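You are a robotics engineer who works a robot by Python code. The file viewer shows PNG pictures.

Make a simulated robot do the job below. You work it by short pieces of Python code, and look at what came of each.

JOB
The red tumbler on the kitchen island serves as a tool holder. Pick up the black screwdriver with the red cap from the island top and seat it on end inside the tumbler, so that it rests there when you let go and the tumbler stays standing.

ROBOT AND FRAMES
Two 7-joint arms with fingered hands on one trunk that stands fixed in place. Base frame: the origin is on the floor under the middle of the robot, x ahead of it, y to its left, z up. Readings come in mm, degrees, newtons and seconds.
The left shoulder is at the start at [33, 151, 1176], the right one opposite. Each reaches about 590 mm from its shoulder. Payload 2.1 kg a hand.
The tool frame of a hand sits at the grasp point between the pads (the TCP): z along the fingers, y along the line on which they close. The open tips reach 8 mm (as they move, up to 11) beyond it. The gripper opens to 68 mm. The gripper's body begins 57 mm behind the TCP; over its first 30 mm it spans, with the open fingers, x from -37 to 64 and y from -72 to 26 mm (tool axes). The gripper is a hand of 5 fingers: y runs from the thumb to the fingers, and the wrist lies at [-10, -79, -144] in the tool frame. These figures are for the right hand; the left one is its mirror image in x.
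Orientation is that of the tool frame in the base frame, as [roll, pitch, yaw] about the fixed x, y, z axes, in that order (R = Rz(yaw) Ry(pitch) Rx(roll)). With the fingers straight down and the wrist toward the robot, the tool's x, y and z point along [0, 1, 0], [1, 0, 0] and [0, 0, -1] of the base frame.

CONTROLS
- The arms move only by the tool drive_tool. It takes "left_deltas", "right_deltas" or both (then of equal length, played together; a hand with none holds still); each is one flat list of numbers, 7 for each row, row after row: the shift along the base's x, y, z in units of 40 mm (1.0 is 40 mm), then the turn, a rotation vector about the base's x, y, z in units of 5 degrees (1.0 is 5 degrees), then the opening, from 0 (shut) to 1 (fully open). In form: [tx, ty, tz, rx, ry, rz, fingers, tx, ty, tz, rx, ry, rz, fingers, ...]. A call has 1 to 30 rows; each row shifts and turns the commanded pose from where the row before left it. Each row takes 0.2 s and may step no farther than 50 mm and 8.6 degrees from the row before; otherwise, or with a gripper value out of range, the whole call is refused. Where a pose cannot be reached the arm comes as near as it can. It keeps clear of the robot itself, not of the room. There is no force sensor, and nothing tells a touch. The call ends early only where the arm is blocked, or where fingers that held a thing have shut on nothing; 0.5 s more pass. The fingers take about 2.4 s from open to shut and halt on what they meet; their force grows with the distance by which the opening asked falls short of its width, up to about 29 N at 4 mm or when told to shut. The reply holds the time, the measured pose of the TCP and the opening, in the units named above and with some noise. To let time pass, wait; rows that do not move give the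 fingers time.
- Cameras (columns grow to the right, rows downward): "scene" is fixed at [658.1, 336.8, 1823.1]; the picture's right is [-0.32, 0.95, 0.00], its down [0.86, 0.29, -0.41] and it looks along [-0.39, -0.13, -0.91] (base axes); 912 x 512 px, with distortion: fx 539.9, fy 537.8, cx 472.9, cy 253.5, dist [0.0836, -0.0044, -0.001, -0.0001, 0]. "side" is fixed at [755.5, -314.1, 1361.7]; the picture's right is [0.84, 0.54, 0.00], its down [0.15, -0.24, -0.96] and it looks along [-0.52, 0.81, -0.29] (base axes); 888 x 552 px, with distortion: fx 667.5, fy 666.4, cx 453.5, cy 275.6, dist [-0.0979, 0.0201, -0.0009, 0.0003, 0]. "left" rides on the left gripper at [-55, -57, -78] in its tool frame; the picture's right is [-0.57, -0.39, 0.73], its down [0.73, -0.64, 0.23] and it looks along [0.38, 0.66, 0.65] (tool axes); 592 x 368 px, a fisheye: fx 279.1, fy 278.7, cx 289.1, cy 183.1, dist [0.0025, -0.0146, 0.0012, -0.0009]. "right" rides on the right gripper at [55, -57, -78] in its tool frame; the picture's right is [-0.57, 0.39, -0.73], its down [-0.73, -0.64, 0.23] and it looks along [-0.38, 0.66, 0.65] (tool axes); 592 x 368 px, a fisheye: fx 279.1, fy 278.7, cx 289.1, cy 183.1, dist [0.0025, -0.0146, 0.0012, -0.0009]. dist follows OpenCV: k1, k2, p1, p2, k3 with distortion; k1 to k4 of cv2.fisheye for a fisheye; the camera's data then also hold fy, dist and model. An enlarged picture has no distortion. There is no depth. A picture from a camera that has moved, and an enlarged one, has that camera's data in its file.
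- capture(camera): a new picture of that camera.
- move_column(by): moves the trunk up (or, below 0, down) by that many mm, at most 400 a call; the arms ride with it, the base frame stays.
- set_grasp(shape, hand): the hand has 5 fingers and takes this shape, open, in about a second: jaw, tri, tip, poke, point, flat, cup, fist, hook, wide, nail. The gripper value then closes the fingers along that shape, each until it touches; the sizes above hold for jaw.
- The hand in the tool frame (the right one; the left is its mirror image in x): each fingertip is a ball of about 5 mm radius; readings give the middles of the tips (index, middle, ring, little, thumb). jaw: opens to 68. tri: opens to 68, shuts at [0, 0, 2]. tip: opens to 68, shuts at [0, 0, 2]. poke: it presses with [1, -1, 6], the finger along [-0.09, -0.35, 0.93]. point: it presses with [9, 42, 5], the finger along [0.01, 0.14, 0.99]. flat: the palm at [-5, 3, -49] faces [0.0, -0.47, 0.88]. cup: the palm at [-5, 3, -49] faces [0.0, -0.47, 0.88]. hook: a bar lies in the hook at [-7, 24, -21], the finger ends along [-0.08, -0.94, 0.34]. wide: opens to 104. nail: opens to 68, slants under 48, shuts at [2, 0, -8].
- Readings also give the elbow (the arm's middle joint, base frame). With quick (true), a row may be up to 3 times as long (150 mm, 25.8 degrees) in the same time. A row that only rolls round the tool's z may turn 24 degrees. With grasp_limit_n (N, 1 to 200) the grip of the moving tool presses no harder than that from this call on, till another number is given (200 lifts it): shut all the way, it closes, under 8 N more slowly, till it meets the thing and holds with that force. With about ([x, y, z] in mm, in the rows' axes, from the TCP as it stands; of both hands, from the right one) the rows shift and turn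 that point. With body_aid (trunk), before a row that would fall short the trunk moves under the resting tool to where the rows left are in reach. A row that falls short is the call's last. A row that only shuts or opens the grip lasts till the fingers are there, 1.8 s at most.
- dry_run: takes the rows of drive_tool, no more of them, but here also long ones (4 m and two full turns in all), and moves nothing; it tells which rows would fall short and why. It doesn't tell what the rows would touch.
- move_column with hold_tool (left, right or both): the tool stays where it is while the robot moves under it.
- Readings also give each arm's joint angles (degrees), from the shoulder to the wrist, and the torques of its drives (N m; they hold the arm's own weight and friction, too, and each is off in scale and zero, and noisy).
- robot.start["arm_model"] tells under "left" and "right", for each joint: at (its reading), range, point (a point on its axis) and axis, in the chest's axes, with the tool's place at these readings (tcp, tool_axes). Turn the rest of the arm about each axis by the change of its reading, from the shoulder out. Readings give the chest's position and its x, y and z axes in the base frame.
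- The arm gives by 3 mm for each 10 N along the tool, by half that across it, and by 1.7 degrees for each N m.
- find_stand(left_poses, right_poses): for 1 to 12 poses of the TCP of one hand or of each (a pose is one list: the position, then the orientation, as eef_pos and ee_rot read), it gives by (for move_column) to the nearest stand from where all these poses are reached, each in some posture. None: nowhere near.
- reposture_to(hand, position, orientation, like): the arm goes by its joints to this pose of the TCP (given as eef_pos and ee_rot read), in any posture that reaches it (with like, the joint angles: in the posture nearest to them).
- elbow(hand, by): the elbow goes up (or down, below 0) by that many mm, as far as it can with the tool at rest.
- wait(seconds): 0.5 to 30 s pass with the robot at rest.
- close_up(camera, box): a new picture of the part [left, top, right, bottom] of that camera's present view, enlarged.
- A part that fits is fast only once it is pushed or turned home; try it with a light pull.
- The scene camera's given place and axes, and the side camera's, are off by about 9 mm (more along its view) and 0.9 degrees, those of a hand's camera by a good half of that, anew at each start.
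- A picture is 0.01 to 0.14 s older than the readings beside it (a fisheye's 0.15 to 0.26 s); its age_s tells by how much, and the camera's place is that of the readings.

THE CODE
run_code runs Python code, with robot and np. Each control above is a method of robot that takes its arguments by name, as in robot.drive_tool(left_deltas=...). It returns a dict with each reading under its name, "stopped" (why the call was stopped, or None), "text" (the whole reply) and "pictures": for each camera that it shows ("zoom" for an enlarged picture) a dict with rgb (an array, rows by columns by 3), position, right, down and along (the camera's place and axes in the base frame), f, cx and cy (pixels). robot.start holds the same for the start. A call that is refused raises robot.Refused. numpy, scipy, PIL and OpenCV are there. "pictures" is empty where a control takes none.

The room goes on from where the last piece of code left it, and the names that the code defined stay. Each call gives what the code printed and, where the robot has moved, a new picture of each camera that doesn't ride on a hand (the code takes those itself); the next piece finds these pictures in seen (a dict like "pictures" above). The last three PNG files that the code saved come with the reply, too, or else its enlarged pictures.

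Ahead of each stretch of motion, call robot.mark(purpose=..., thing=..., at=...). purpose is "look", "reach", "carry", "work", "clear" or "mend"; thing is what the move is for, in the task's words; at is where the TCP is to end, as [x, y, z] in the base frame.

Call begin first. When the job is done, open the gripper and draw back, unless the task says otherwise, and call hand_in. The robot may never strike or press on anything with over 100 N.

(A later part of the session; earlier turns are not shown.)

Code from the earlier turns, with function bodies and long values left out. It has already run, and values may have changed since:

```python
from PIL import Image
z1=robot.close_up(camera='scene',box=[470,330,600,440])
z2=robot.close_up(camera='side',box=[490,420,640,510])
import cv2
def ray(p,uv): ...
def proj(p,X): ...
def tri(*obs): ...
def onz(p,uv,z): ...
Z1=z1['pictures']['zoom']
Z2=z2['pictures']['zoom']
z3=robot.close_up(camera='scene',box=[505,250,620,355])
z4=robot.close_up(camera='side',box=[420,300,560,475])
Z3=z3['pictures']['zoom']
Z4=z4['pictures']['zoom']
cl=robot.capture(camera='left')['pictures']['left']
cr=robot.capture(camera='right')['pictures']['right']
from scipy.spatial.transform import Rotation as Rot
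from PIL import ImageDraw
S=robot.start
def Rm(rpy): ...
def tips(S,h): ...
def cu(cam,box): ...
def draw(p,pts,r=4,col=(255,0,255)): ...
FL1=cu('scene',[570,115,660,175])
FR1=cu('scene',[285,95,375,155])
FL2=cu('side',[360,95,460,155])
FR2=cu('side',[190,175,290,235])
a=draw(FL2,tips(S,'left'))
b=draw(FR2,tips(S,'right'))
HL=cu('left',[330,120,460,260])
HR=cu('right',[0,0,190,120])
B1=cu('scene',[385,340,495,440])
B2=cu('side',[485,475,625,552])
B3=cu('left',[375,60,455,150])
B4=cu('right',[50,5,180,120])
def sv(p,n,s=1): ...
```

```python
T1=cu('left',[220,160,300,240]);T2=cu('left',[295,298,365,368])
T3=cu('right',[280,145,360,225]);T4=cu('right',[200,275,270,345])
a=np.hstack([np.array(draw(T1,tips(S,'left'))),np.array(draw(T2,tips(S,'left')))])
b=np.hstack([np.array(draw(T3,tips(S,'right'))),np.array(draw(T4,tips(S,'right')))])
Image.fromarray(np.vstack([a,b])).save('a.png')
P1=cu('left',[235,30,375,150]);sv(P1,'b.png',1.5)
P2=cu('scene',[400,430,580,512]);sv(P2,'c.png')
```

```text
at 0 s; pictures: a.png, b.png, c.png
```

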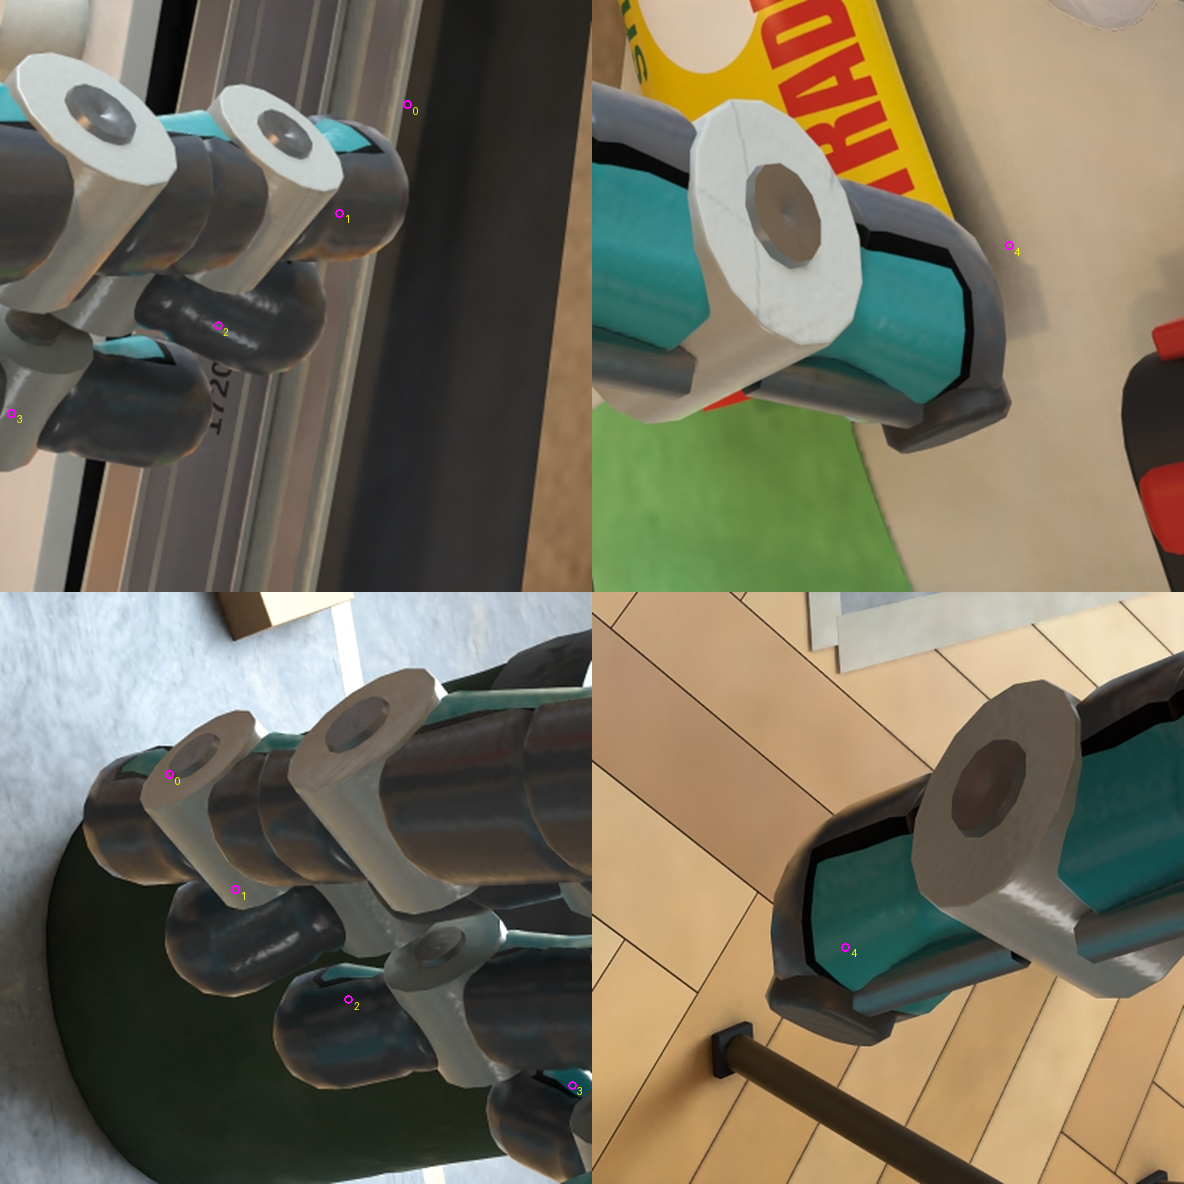

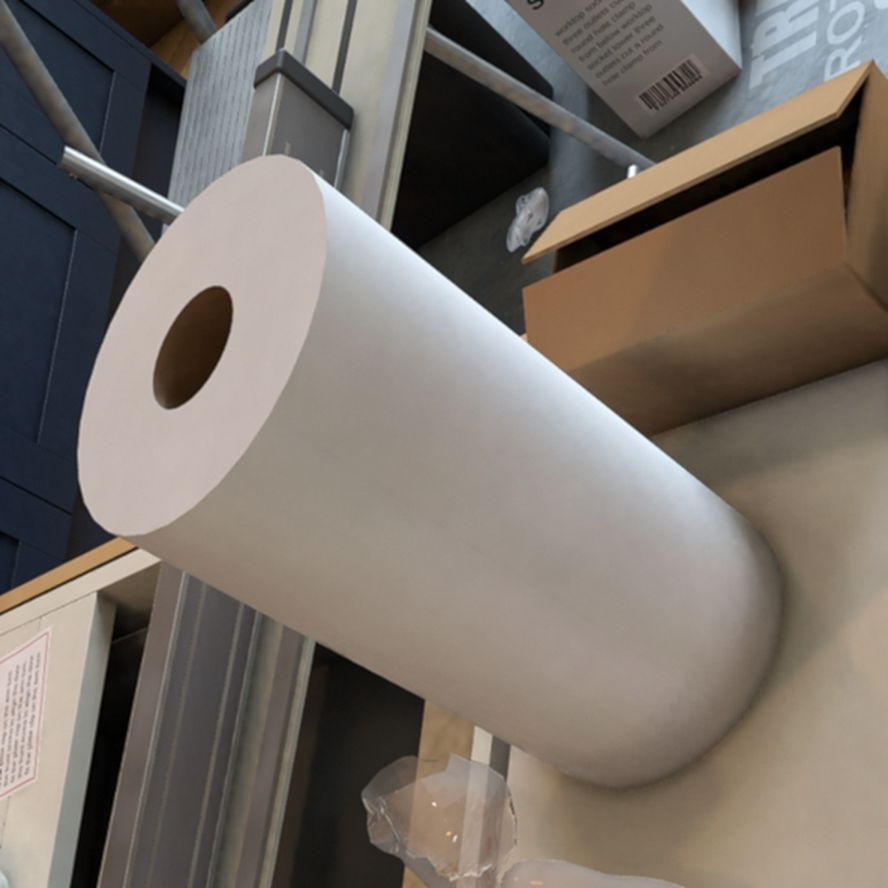

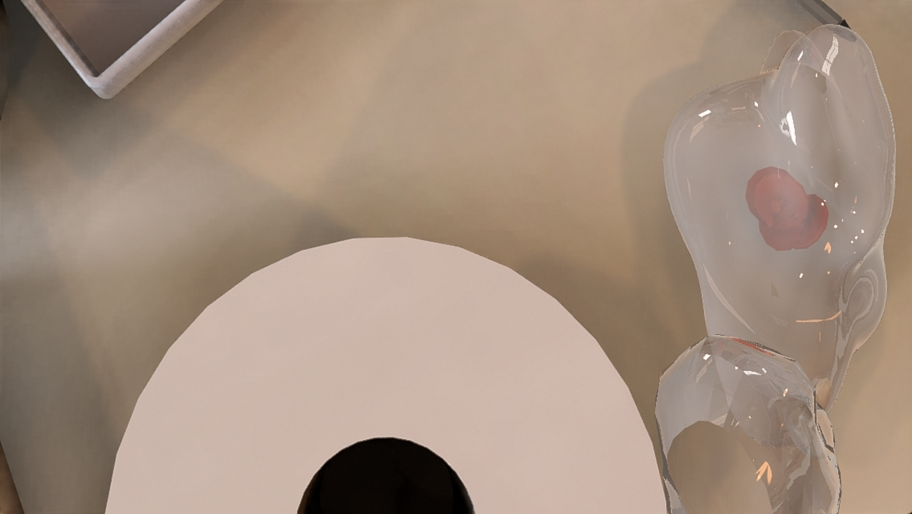

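```python
from scipy.optimize import least_squares
CAMS=['scene','side','left','right']
def corr(p,c):
    R=np.array([p['right'],p['down'],p['along']],float).T
    U,_,Vt=np.linalg.svd(R);R=U@Vt
    R2=R@Rot.from_rotvec(np.radians(c[:3])).as_matrix()
    q=dict(p);q['position']=np.array(p['position'])+R@c[3:6];q['right'],q['down'],q['along']=R2.T
    return q
TL=tips(S,'left');TR=tips(S,'right')
known=[('scene',FL1,(207,390),TL[0]),('scene',FL1,(474,383),TL[3]),('scene',FL1,(371,430),TL[2]),('scene',FL1,(286,415),TL[1]),
('scene',FR1,(523,422),TR[0]),('scene',FR1,(702,8),TR[4]),('scene',FR1,(296,298),TR[3]),('scene',FR1,(454,408),TR[1]),
('side',FL2,(172,371),TL[4]),('side',FL2,(597,405),TL[0]),('side',FL2,(650,405),TL[1]),
('side',FR2,(155,309),TR[4]),('side',FR2,(412,298),TR[3]),('side',FR2,(526,419),TR[2]),('side',FR2,(623,425),TR[1]),('side',FR2,(712,394),TR[0]),
('left',T1,(340,189),TL[0]),('left',T1,(264,309),TL[1]),('left',T1,(149,404),TL[2]),('left',T2,(905-592,318),TL[4]),
('right',T3,(151,816-592),TR[0]),('right',T3,(228,934-592),TR[1]),('right',T3,(336,1027-592),TR[2]),('right',T4,(874-592,915-592),TR[4])]
h=lambda u,v:(u/2,v/2)
g=lambda u,v:(u/2,v*592/736)
free={'A':[('scene',B1,(521,33)),('side',B2,(73,207)),('left',B3,h(752,843)),('right',B4,h(796,943))],
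'B':[('scene',B1,(652,183)),('side',B2,(382,109)),('left',B3,h(346,1010)),('right',B4,h(750,767))],
'C':[('scene',B1,(353,452)),('left',B3,h(215,453)),('right',B4,h(1102,830))],
'D':[('scene',B1,(220,287)),('left',B3,h(570,246)),('right',B4,h(1142,970))],
'Abot':[('side',B2,(63,394)),('left',B3,h(831,930)),('right',B4,h(775,992))],
'tip':[('scene',Z1,(608,406)),('side',Z2,(692,169)),('right',B4,h(336,324))],
'shaft':[('scene',Z1,(438,266)),('side',Z2,(451,271))],
'capTL':[('scene',Z1,(332,133)),('side',Z2,(210,296)),('right',B4,h(497,715)),('left',HL,g(630,251))],
'capTR':[('scene',Z1,(305,163)),('side',Z2,(255,320)),('right',B4,h(558,717)),('left',HL,g(607,213))],
'capR':[('scene',Z1,(288,189)),('side',Z2,(282,393))],
'capL':[('right',B4,h(471,739)),('left',HL,g(661,275))],
'end':[('side',Z2,(150,402)),('right',B4,h(562,803)),('left',HL,g(727,214))],
'strip1':[('scene',Z1,(595,173)),('side',Z2,(306,146))],
'strip2':[('scene',Z1,(645,154)),('side',Z2,(288,104))],
'dot':[('scene',Z3,(802,129)),('side',Z4,(319,278)),('left',cl,(624/1.5,484/1.5))],
'seam':[('scene',Z3,(585,75)),('side',Z4,(225,356)),('left',HL,g(1136,644))],
'roll':[('left',P1,(193/1.5,347/1.5)),('side',S['pictures']['side'],(758,331.5)),('right',HR,g(1121,1096-736))],
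}
rim=[('scene',Z3,uv) for uv in [(450,70),(606,215),(303,200),(455,356),(345,112),(562,110),(570,310),(345,312)][:4]]+\
[('side',Z4,uv) for uv in [(324,92),(548,92),(436,52),(436,135)]]+[('left',HL,g(*uv)) for uv in [(166,447),(660,410),(440,269),(390,596)]]
rimin=[('scene',Z3,uv) for uv in [(450,86),(590,215),(321,200),(460,340)]]+\
[('side',Z4,uv) for uv in [(336,91),(536,92),(436,129)]]+[('left',HL,g(*uv)) for uv in [(188,445),(627,412),(435,287),(390,576)]]
names=list(free)
def angres(p,uv,X):
    o,d=ray(p,uv);v=X-o;e=v-d*(v@d)
    return e
def unpack(x):
    C={c:x[6*i:6*i+6] for i,c in enumerate(CAMS)};P={n:x[24+3*i:27+3*i] for i,n in enumerate(names)};return C,P,x[24+3*len(names):]
def res(x):
    C,P,T=unpack(x);r=[]
    for c in CAMS:
        s=1 if c in('scene','side') else .6
        r+=list(C[c][:3]/(.7*s))+list(C[c][3:]/(np.array([6,6,10])*s))
    for c,p,uv,X in known: r+=list(angres(corr(p,C[c]),uv,X)/(1.0 if c in('scene','side') else .6))
    for n in names:
        for c,p,uv in free[n]: r+=list(angres(corr(p,C[c]),uv,P[n])/.7)
    for L,rad in((rim,T[3]),(rimin,T[4])):
        for c,p,uv in L:
            o,d=ray(corr(p,C[c]),uv);X=o+d*(T[2]-o[2])/d[2];r.append((np.linalg.norm(X[:2]-T[:2])-rad)/.7)
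    return np.array(r)
x0=np.r_[np.zeros(24),np.concatenate([tri(*[(p,uv) for c,p,uv in free[n]])[0] for n in names]),[350,380,1060,45,40]]
sol=least_squares(res,x0,diff_step=None)
C,P,T=unpack(sol.x);np.set_printoptions(suppress=True,precision=1)
print(sol.cost,np.abs(sol.fun).max(),len(sol.fun))
for c in C:print(c,np.round(C[c],2).tolist())
for n in P:print(n,P[n],[round(float(np.linalg.norm(angres(corr(p,C[c]),uv,P[n]))),1) for c,p,uv in free[n]])
print('tumbler',T)
cov=np.linalg.inv(sol.jac.T@sol.jac);print(np.sqrt(np.diag(cov))[24+3*7:24+3*8],np.sqrt(np.diag(cov))[-5:])
print([round(float(np.linalg.norm(angres(corr(p,C[c]),uv,X))),1) for c,p,uv,X in known])
```

```text
2038.0418227288435 33.91206397801785 269
scene [-1.04, -5.51, -0.35, 64.25, -3.69, 32.27]
side [0.86, 0.21, 0.1, -12.34, 6.15, 17.32]
left [1.8, 0.86, 0.0, 3.64, -1.56, 1.42]
right [-0.63, 0.81, 0.7, -1.13, -4.09, -6.83]
A [456.9 219.2 931.2] [5.6, 2.6, 3.0, 1.5]
B [489.2 272.7 932.5] [2.4, 1.8, 1.9, 0.8]
C [596.3 211.4 926.3] [3.4, 3.5, 0.1]
D [564.6 155.7 924.6] [1.6, 3.4, 2.9]
Abot [454.5 219.7 896. ] [0.6, 1.1, 1.1]
tip [502.8 422.2 914.8] [2.9, 2.5, 0.8]
shaft [477.  355.4 916. ] [0.9, 0.9]
capTL [445.2 309.9 922.2] [3.4, 1.1, 0.4, 3.0]
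capTR [458.3 303.8 924.5] [2.8, 1.0, 1.0, 1.5]
capR [468.  298.2 915.5] [1.0, 1.0]
capL [443.7 315.7 899.8] [0.5, 0.5]
end [443.6 288.5 910.3] [0.4, 1.3, 1.1]
strip1 [426.8 395.4 909.3] [0.3, 0.3]
strip2 [415.2 409.7 909.5] [0.7, 0.7]
dot [236.2 468.7 910.9] [10.0, 3.1, 10.5]
seam [266.6 358.9 931.3] [27.0, 8.0, 23.3]
roll [ 672.1  329.1 1136.4] [2.9, 3.1, 0.2]
tumbler [ 361.4  363.4 1064.2   44.4   39.2]
[1.3 1.  1.6] [0.9 0.7 0.9 0.2 0.2]
[1.5, 0.6, 1.5, 0.5, 3.4, 1.8, 2.5, 2.2, 3.0, 3.6, 4.6, 3.6, 1.3, 1.0, 0.6, 0.9, 1.2, 0.9, 1.4, 2.0, 0.1, 1.3, 0.9, 1.3]
at 0 s; pictures: none, as the robot has not moved
```

```python
for n in('dot','seam','A','tip'):
    for c,p,uv in free[n]:
        o,d=ray(p,uv);print(n,c,proj(S['pictures'][c],o+d*500),onz(p,uv,900))
sol=least_squares(res,x0,loss='cauchy',f_scale=2,x_scale='jac',max_nfev=200)
C,P,T=unpack(sol.x)
print(sol.cost,np.abs(sol.fun).max(),len(sol.fun))
for c in C:print(c,np.round(C[c],2).tolist())
for n in P:print(n,P[n],[round(float(np.linalg.norm(angres(corr(p,C[c]),uv,P[n]))),1) for c,p,uv in free[n]])
print('tumbler',T)
print([round(float(np.linalg.norm(angres(corr(p,C[c]),uv,X))),1) for c,p,uv,X in known])
```

```text
dot scene [[634.  276.5]] [210.5 498.  900. ]
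dot side [[450.1 389.4]] [250.7 467.  900. ]
dot left [[416.  322.7]] [224.1 499.9 900. ]
seam scene [[588.9 265.3]] [214.8 415.2 900. ]
seam side [[419.9 414.3]] [257.4 377.1 900. ]
seam left [[458.6 243.5]] [282.6 359.5 900. ]
A scene [[452.6 346.3]] [439.7 226.7 900. ]
A side [[496.6 504. ]] [452.4 251.2 900. ]
A left [[434.6 122.2]] [470.5 235.7 900. ]
A right [[109.3  99.9]] [465.4 227.4 900. ]
tip scene [[567.8 417. ]] [490.7 444.7 900. ]
tip side [[608.1 447.4]] [517. 434. 900.]
tip right [[72.6 15.2]] [501.6 429.7 900. ]
70.07608108144832 93.039749931087 269
scene [-1.03, -0.12, 0.3, 0.03, 0.11, 4.94]
side [-0.22, -0.23, -0.13, -2.25, -2.34, -4.48]
left [-0.78, 0.43, 0.05, 4.05, -7.72, -2.64]
right [-0.04, -0.19, -0.04, 0.71, -2.81, -7.61]
A [458.2 231.1 911.3] [0.6, 0.5, 0.3, 0.3]
B [492.1 287.  912. ] [0.1, 0.1, 0.7, 0.7]
C [599.7 223.9 910.8] [0.7, 0.0, 0.7]
D [565.7 167.1 911.5] [0.2, 0.3, 0.4]
Abot [457.7 230.7 872.7] [0.2, 0.3, 0.3]
tip [507.1 447.3 888.7] [1.6, 1.6, 0.5]
shaft [478.8 376.8 889.9] [1.1, 1.0]
capTL [446.2 326.4 899.5] [0.5, 0.2, 0.2, 0.1]
capTR [459.9 320.1 902.3] [0.5, 0.2, 0.8, 1.3]
capR [468.1 317.2 889.2] [0.0, 0.0]
capL [442.  329.7 882.8] [0.1, 0.1]
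end [445.6 302.4 887.6] [0.5, 0.5, 0.1]
strip1 [424.3 422.8 878.8] [0.6, 0.6]
strip2 [411.7 438.8 878.1] [0.4, 0.4]
dot [219.4 503.5 873.2] [0.1, 0.3, 0.3]
seam [271.3 349.1 914.4] [70.4, 0.7, 3.5]
roll [ 682.9  347.  1126.1] [0.4, 0.1, 0.4]
tumbler [ 360.7  376.1 1050.6   46.4   41.2]
[1.0, 0.8, 0.4, 0.9, 0.8, 0.8, 0.8, 0.8, 0.8, 0.5, 1.0, 1.3, 0.1, 0.3, 0.1, 0.7, 0.4, 1.1, 0.2, 0.5, 0.7, 0.7, 0.4, 0.2]
at 0 s; pictures: none, as the robot has not moved
```

```python
del free['seam'];names=list(free)
x0=np.r_[np.concatenate([C[c] for c in CAMS]),np.concatenate([P[n] for n in names]),T]
sol=least_squares(res,x0,loss='soft_l1',x_scale='jac');C,P,T=unpack(sol.x)
for c in C:print(c,np.round(C[c],2).tolist())
for n in P:print(n,P[n])
print(T)
I1=cu('scene',[528,268,598,328]);I1c=corr(I1,C['scene'])
im=(np.clip((I1['rgb']/255.)*2.2,0,1)**.7*255).astype('uint8');Image.fromarray(im).save('a.png')
Z4c=corr(Z4,C['side'])
# outer profile from the side camera
for l,r in [((326,130),(546,130)),((329,268),(538,268)),((346,312),(519,312)),((352,470),(509,470))]:
    out=[]
    for uv in(l,r):
        o,d=ray(Z4c,uv);t=((T[:2]-o[:2])@d[:2])/(d[:2]@d[:2]);X=o+d*t;out.append((round(np.linalg.norm(X[:2]-T[:2]),1),round(X[2],1)))
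    print(out)
print('base front',onz(Z4c,(430,510),873),np.linalg.norm(onz(Z4c,(430,510),873)[:2]-T[:2]))
H1=cu('scene',[485,345,545,395]);sv(H1,'b.png')
```

```text
scene [-1.06, -0.11, 0.3, -0.08, -0.12, 4.75]
side [-0.23, -0.25, -0.15, -1.93, -2.38, -4.91]
left [-0.74, 0.41, 0.07, 4.1, -7.56, -2.38]
right [-0.05, -0.19, -0.01, 0.72, -2.82, -7.63]
A [458.4 231.2 911.2]
B [492.3 287.1 912. ]
C [599.9 223.9 910.8]
D [565.9 167.2 911.4]
Abot [458.  230.8 872.5]
tip [507.3 447.5 888.7]
shaft [479.  377.  889.8]
capTL [446.4 326.6 899.5]
capTR [460.1 320.2 902.2]
capR [468.3 317.4 889.1]
capL [442.3 329.8 882.7]
end [445.8 302.6 887.5]
strip1 [424.4 423.  878.7]
strip2 [411.9 438.9 878. ]
dot [219.7 503.6 873.2]
roll [ 683.2  346.9 1126.2]
[ 360.9  376.2 1050.6   46.4   41.2]
[(np.float64(45.7), np.float64(1033.3)), (np.float64(45.7), np.float64(1035.5))]
[(np.float64(44.3), np.float64(970.0)), (np.float64(44.3), np.float64(972.5))]
[(np.float64(37.0), np.float64(949.0)), (np.float64(36.9), np.float64(951.3))]
[(np.float64(34.1), np.float64(872.0)), (np.float64(34.7), np.float64(874.5))]
base front [377.2 348.3 873. ] 32.34620083883929
at 0 s; pictures: a.png, b.png
```

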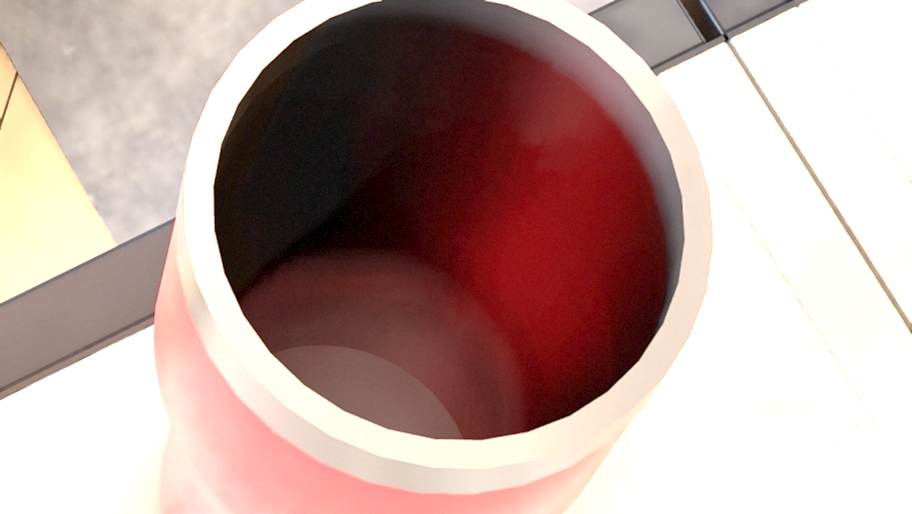

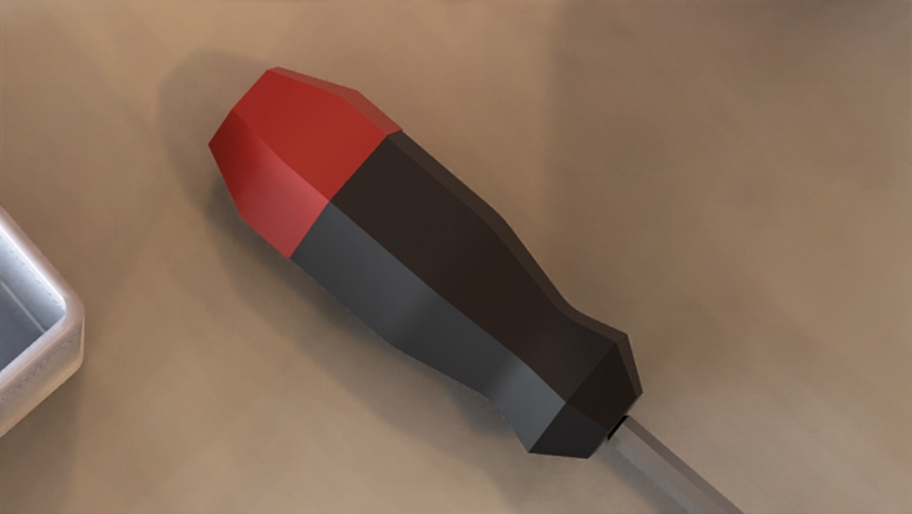

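```python
arc=[(275,353),(300,346),(325,345),(355,349),(385,360),(410,376),(430,394),(448,414),(461,436)]
for z in (875,880,885,890,895,900):
    print(z,np.array([np.linalg.norm(onz(I1c,uv,z)[:2]-T[:2]) for uv in arc]))
H1c=corr(H1,C['scene']);E=P['end'].copy();ax=P['tip']-E;L=np.linalg.norm(ax);ax/=L;print(L,np.round(ax,3).tolist())
nn=np.cross(ax,[0,0,1]);nn/=np.linalg.norm(nn)
for a_,b_ in [((209,145),(276,67)),((241,217),(357,91)),((290,258),(401,130)),((391,345),(503,217)),((491,399),(571,306)),((529,452),(627,334)),((588,458),(642,392))]:
    A_,B_=onz(H1c,a_,888)-E,onz(H1c,b_,886)-E;print(round(A_@ax,1),round(B_@ax,1),round(A_@nn,1),round(B_@nn,1))
a=np.array([ax[0],ax[1],0]);a/=np.linalg.norm(a);Zv=np.array([0,0,1.])
def graspR(al,ysign):
    al=np.radians(al);z=a*np.cos(al)-Zv*np.sin(al);y=nn*ysign;return np.c_[np.cross(y,z),y,z]
def rpy(R): return Rot.from_matrix(R).as_euler('xyz',degrees=True)
G=E+a*25+Zv*3
for hand in('left','right'):
  for ys in(1,-1):
    for al in(40,55,90):
        r=robot.find_stand(**{hand+'_poses':[list(map(float,np.r_[G,rpy(graspR(al,ys))]))]})
        print(hand,ys,al,r['text'][:200].replace('\n',' '))
```

```text
875 [30.9 31.2 31.3 31.3 31.3 31.  30.9 31.2 31.2]
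880 [29.6 29.8 29.7 29.6 29.5 29.3 29.2 29.7 29.9]
885 [28.4 28.3 28.  28.  27.8 27.6 27.6 28.2 28.6]
890 [27.2 27.  26.5 26.2 26.1 25.9 26.1 26.8 27.4]
895 [26.1 25.6 24.9 24.5 24.2 24.2 24.5 25.4 26.3]
900 [25.  24.2 23.4 22.9 22.5 22.6 23.  24.1 25.2]
157.4164414449952 [0.391, 0.92, 0.008]
-0.3 -0.7 9.4 -8.5
11.6 12.3 15.1 -14.4
22.1 22.1 14.9 -14.2
43.9 44.3 14.8 -14.1
62.0 62.1 10.7 -10.2
72.1 72.0 13.3 -12.6
80.0 79.8 7.7 -7.0
left 1 40 by: -100.0
left 1 55 by: -200.0
left 1 90 by: -200.0
left -1 40 by: None
left -1 55 by: None
left -1 90 by: None
right 1 40 by: None
right 1 55 by: None
right 1 90 by: None
right -1 40 by: None
right -1 55 by: None
right -1 90 by: None
at 0 s; pictures: scene, side
```

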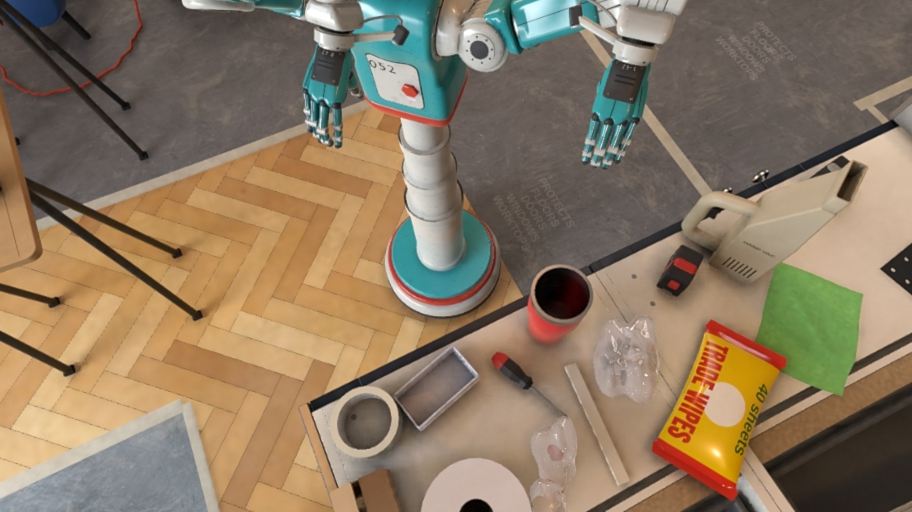

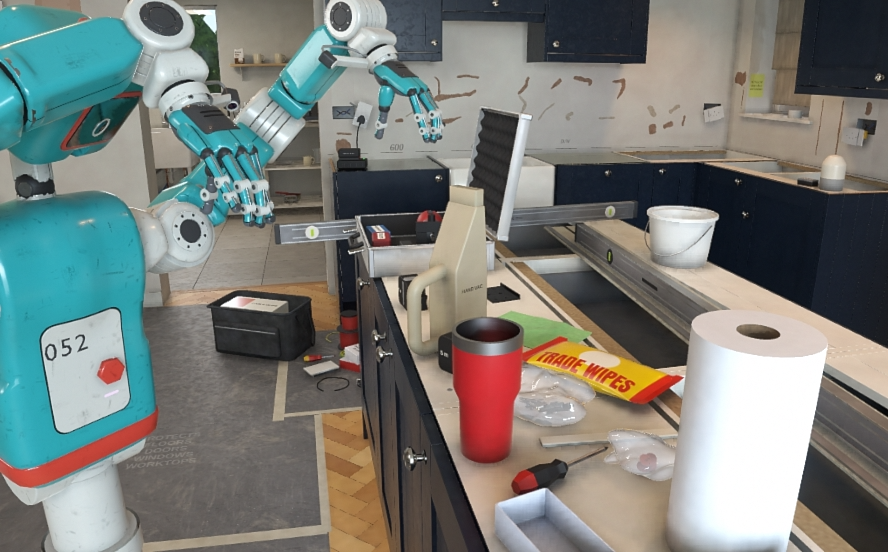

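```python
K1=corr(cu('scene',[545,0,705,175]),C['scene']);K2=corr(cu('side',[315,20,455,150]),C['side']);K3=corr(cu('side',[140,70,290,235]),C['side'])
sv(K1,'a.png',1.5);sv(K2,'b.png',1.5);sv(K3,'c.png',1.5)
```

```text
at 0 s; pictures: a.png, b.png, c.png
```

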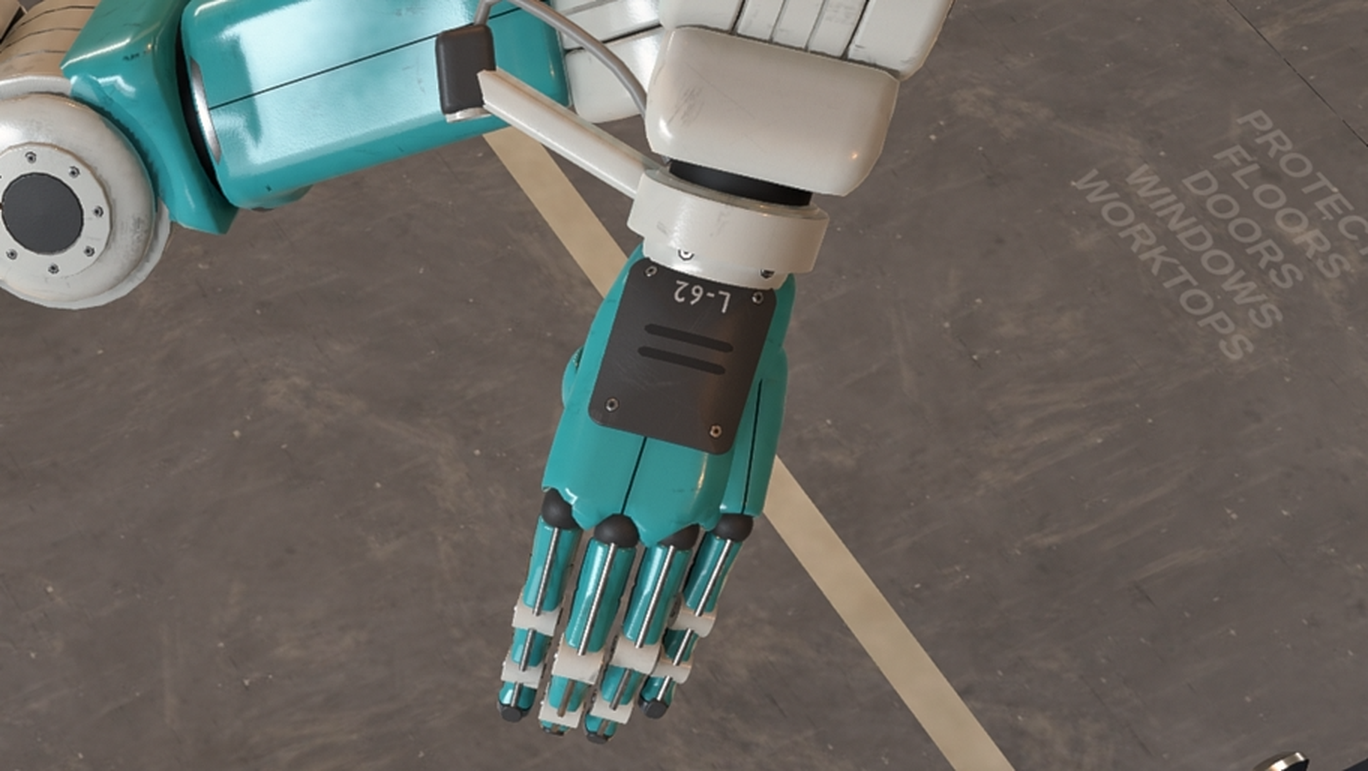

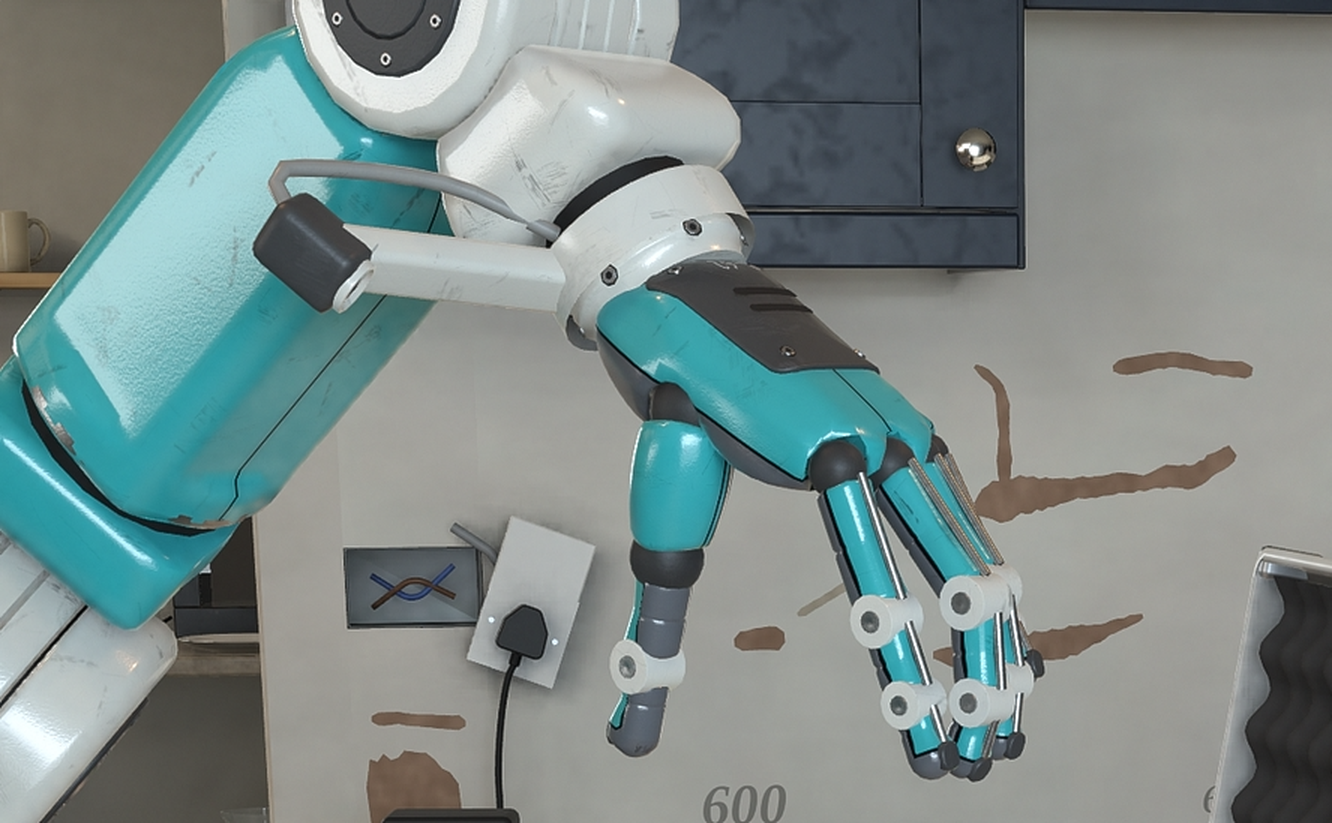

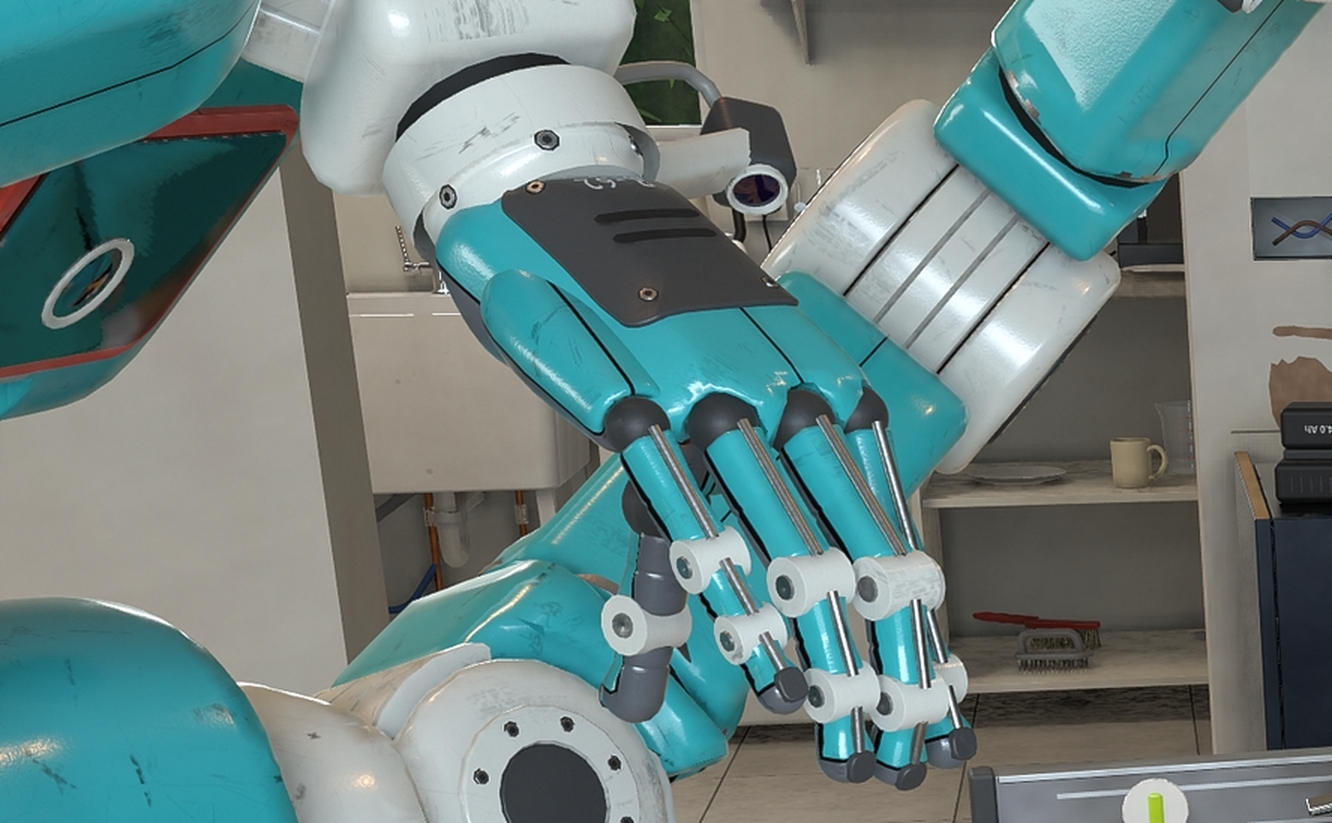

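```python
def tray(p,uv,hand):
    o,d=ray(p,np.array(uv)/1.5);R=Rm(S[hand+'_ee_rot']);o=R.T@(o-S[hand+'_eef_pos']);d=R.T@d
    if hand=='right':o=o*[-1,1,1];d=d*[-1,1,1]
    return o,d
def trir(rs):
    A=sum(np.eye(3)-np.outer(d,d) for o,d in rs);b=sum((np.eye(3)-np.outer(d,d))@o for o,d in rs);X=np.linalg.solve(A,b)
    return X,[round(float(np.linalg.norm(np.cross(X-o,d))),1) for o,d in rs]
J={'iM':[(562,508),(837,465),(860,412)],'mM':[(616,533),(887,460),(806,420)],'rM':[(677,533),None,(722,425)],'lM':[(733,523),None,(636,426)],
'iP':[(537,618),(886,620),None],'mP':[(577,663),(974,601),(895,585)],'rP':[(636,655),None,(810,582)],'lP':[(692,621),None,(709,560)],
'iD':[(523,671),(912,704),(935,680)],'mD':[(560,712),(980,702),(905,703)],'rD':[(609,708),None,(840,694)],'lD':[(670,670),None,(750,634)],
'tC':[(580,365),(675,408),None],'tM':[None,(667,562),(655,503)],'tI':[None,(647,667),(645,625)],'tT':[None,(635,733),(637,693)],
'lens':[(465,114),(353,287),(756,189)],'cam':[(465,66),(311,253),(748,145)],'cable':[(492,0),(278,172),None],'hyp':[(768,365),None,(518,308)]}
HJ={}
for n,v in J.items():
    rs=[tray(p,uv,hd) for p,uv,hd in zip((K1,K2,K3),v,('left','left','right')) if uv]
    HJ[n],e=trir(rs);print(n,HJ[n],e)
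sc=corr(S['pictures']['scene'],C['scene'])
print('edge',[onz(corr(B1,C['scene']),uv,873) for uv in[(37,195),(430,2)]],onz(corr(Z3,C['scene']),(585,75),873))
print('roll',[onz(corr(P2,C['scene']),uv,1126) for uv in[(107,510),(390,237),(665,500)]])
print('vac', tri((sc,(853,180)),(corr(S['pictures']['side'],C['side']),(466,192))), onz(sc,(735,280),873),onz(sc,(690,240),885))
```

```text
iM [ -8.1  18.9 -52.7] [0.3, 0.5, 0.3]
mM [  5.6  21.5 -53. ] [0.9, 1.2, 0.4]
rM [ 19.8  17.9 -52.8] [0.0, 0.0]
lM [ 31.7  11.6 -53.4] [0.2, 0.2]
iP [ -6.   29.2 -23.7] [0.9, 0.9]
mP [  6.5  41.3 -27. ] [1.0, 1.0, 0.3]
rP [ 20.   36.7 -28.7] [0.3, 0.3]
lP [ 30.5  25.7 -32.6] [0.3, 0.3]
iD [-5.5 34.8 -8.2] [0.9, 0.8, 0.3]
mD [ 7.  42.4 -7.5] [1.3, 1.2, 0.6]
rD [ 18.6  40.3 -10.2] [0.6, 0.6]
lD [ 29.5  32.8 -21.1] [0.4, 0.4]
tC [-13.9 -15.6 -63.1] [0.7, 0.7]
tM [ -1.5 -29.3 -33.7] [0.3, 0.3]
tI [ -1.2 -35.4 -12. ] [0.4, 0.4]
tT [ -0.9 -39.3   1.1] [0.1, 0.1]
lens [-56.5 -60.8 -85.6] [1.0, 0.5, 0.8]
cam [-60.1 -67.6 -92.8] [0.4, 0.9, 0.7]
cable [ -58.4  -75.8 -106.6] [0.4, 0.4]
hyp [ 28.2 -21.1 -70.7] [0.7, 0.7]
edge [array([553.3,  90.6, 873. ]), array([450.2, 193.3, 873. ])] [223.7 419.4 873. ]
roll [array([ 698.8,  284.7, 1126. ]), array([ 623.7,  327.6, 1126. ]), array([ 657.3,  404.1, 1126. ])]
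vac (array([ 125.2,  698.9, 1160.5]), [1.5, 1.5]) [169.7 677.2 873. ] [120.4 584.7 885. ]
at 0 s; pictures: none, as the robot has not moved
```

```python
robot.mark(purpose='reach',thing='black screwdriver with the red cap',at=[453,320,889])
r=robot.set_grasp(shape='tri',hand='left');print(r['text'])
K1=corr(cu('scene',[545,0,705,175]),C['scene']);K2=corr(cu('side',[355,60,455,150]),C['side']);K4=corr(cu('left',[120,150,300,330]),C['left'])
sv(K1,'a.png',1.5);sv(draw(K2,tips(r,'left')),'b.png',1.5);sv(draw(K4,tips(r,'left')),'c.png',1.5)
```

```text
clock: 0.9
left_eef_pos: [250.5, 352.6, 1291.4]
left_ee_rot: [180.0, 0.1, 90.0]
left_gripper_width: 64.6
left_shape: tri
left_fingertips: [[-6.0, 38.1, 2.6], [6.2, 39.0, 3.6], [17.6, -5.0, -33.1], [23.4, -5.5, -36.3], [-0.5, -40.3, 1.0]]
left_joint angles: [20.0, 121.2, 19.5, 77.2, 119.1, -92.8, -1.1]
left_joint torques: [0.87, 5.64, 2.23, -1.24, 0.02, 0.12, 0.05]
left_elbow: [23.5, 332.5, 1297.2]
right_eef_pos: [297.5, 47.3, 1252.6]
right_ee_rot: [-179.8, 0.1, 90.0]
right_gripper_width: 67.9
right_shape: jaw
right_fingertips: [[3.8, 38.4, 1.5], [-6.5, 38.5, 2.9], [-18.1, 38.7, 0.6], [-28.0, 36.8, -12.5], [0.5, -40.1, 0.5]]
right_joint angles: [134.6, 7.3, -77.9, 86.5, -86.5, 102.9, -100.0]
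right_joint torques: [3.94, 0.89, 1.73, -1.13, -0.24, -0.03, -0.02]
right_elbow: [195.0, -154.0, 1325.8]
trunk travel left (down, up): [-416.0, 488.0]
chest position: [15.4, 3.3, 1177.3]
chest axes: [[0.9982, -0.0001, -0.0603], [0.0, 1.0, -0.0021], [0.0603, 0.0021, 0.9982]]
at 1 s; pictures: scene, side, a.png, b.png, c.png
```

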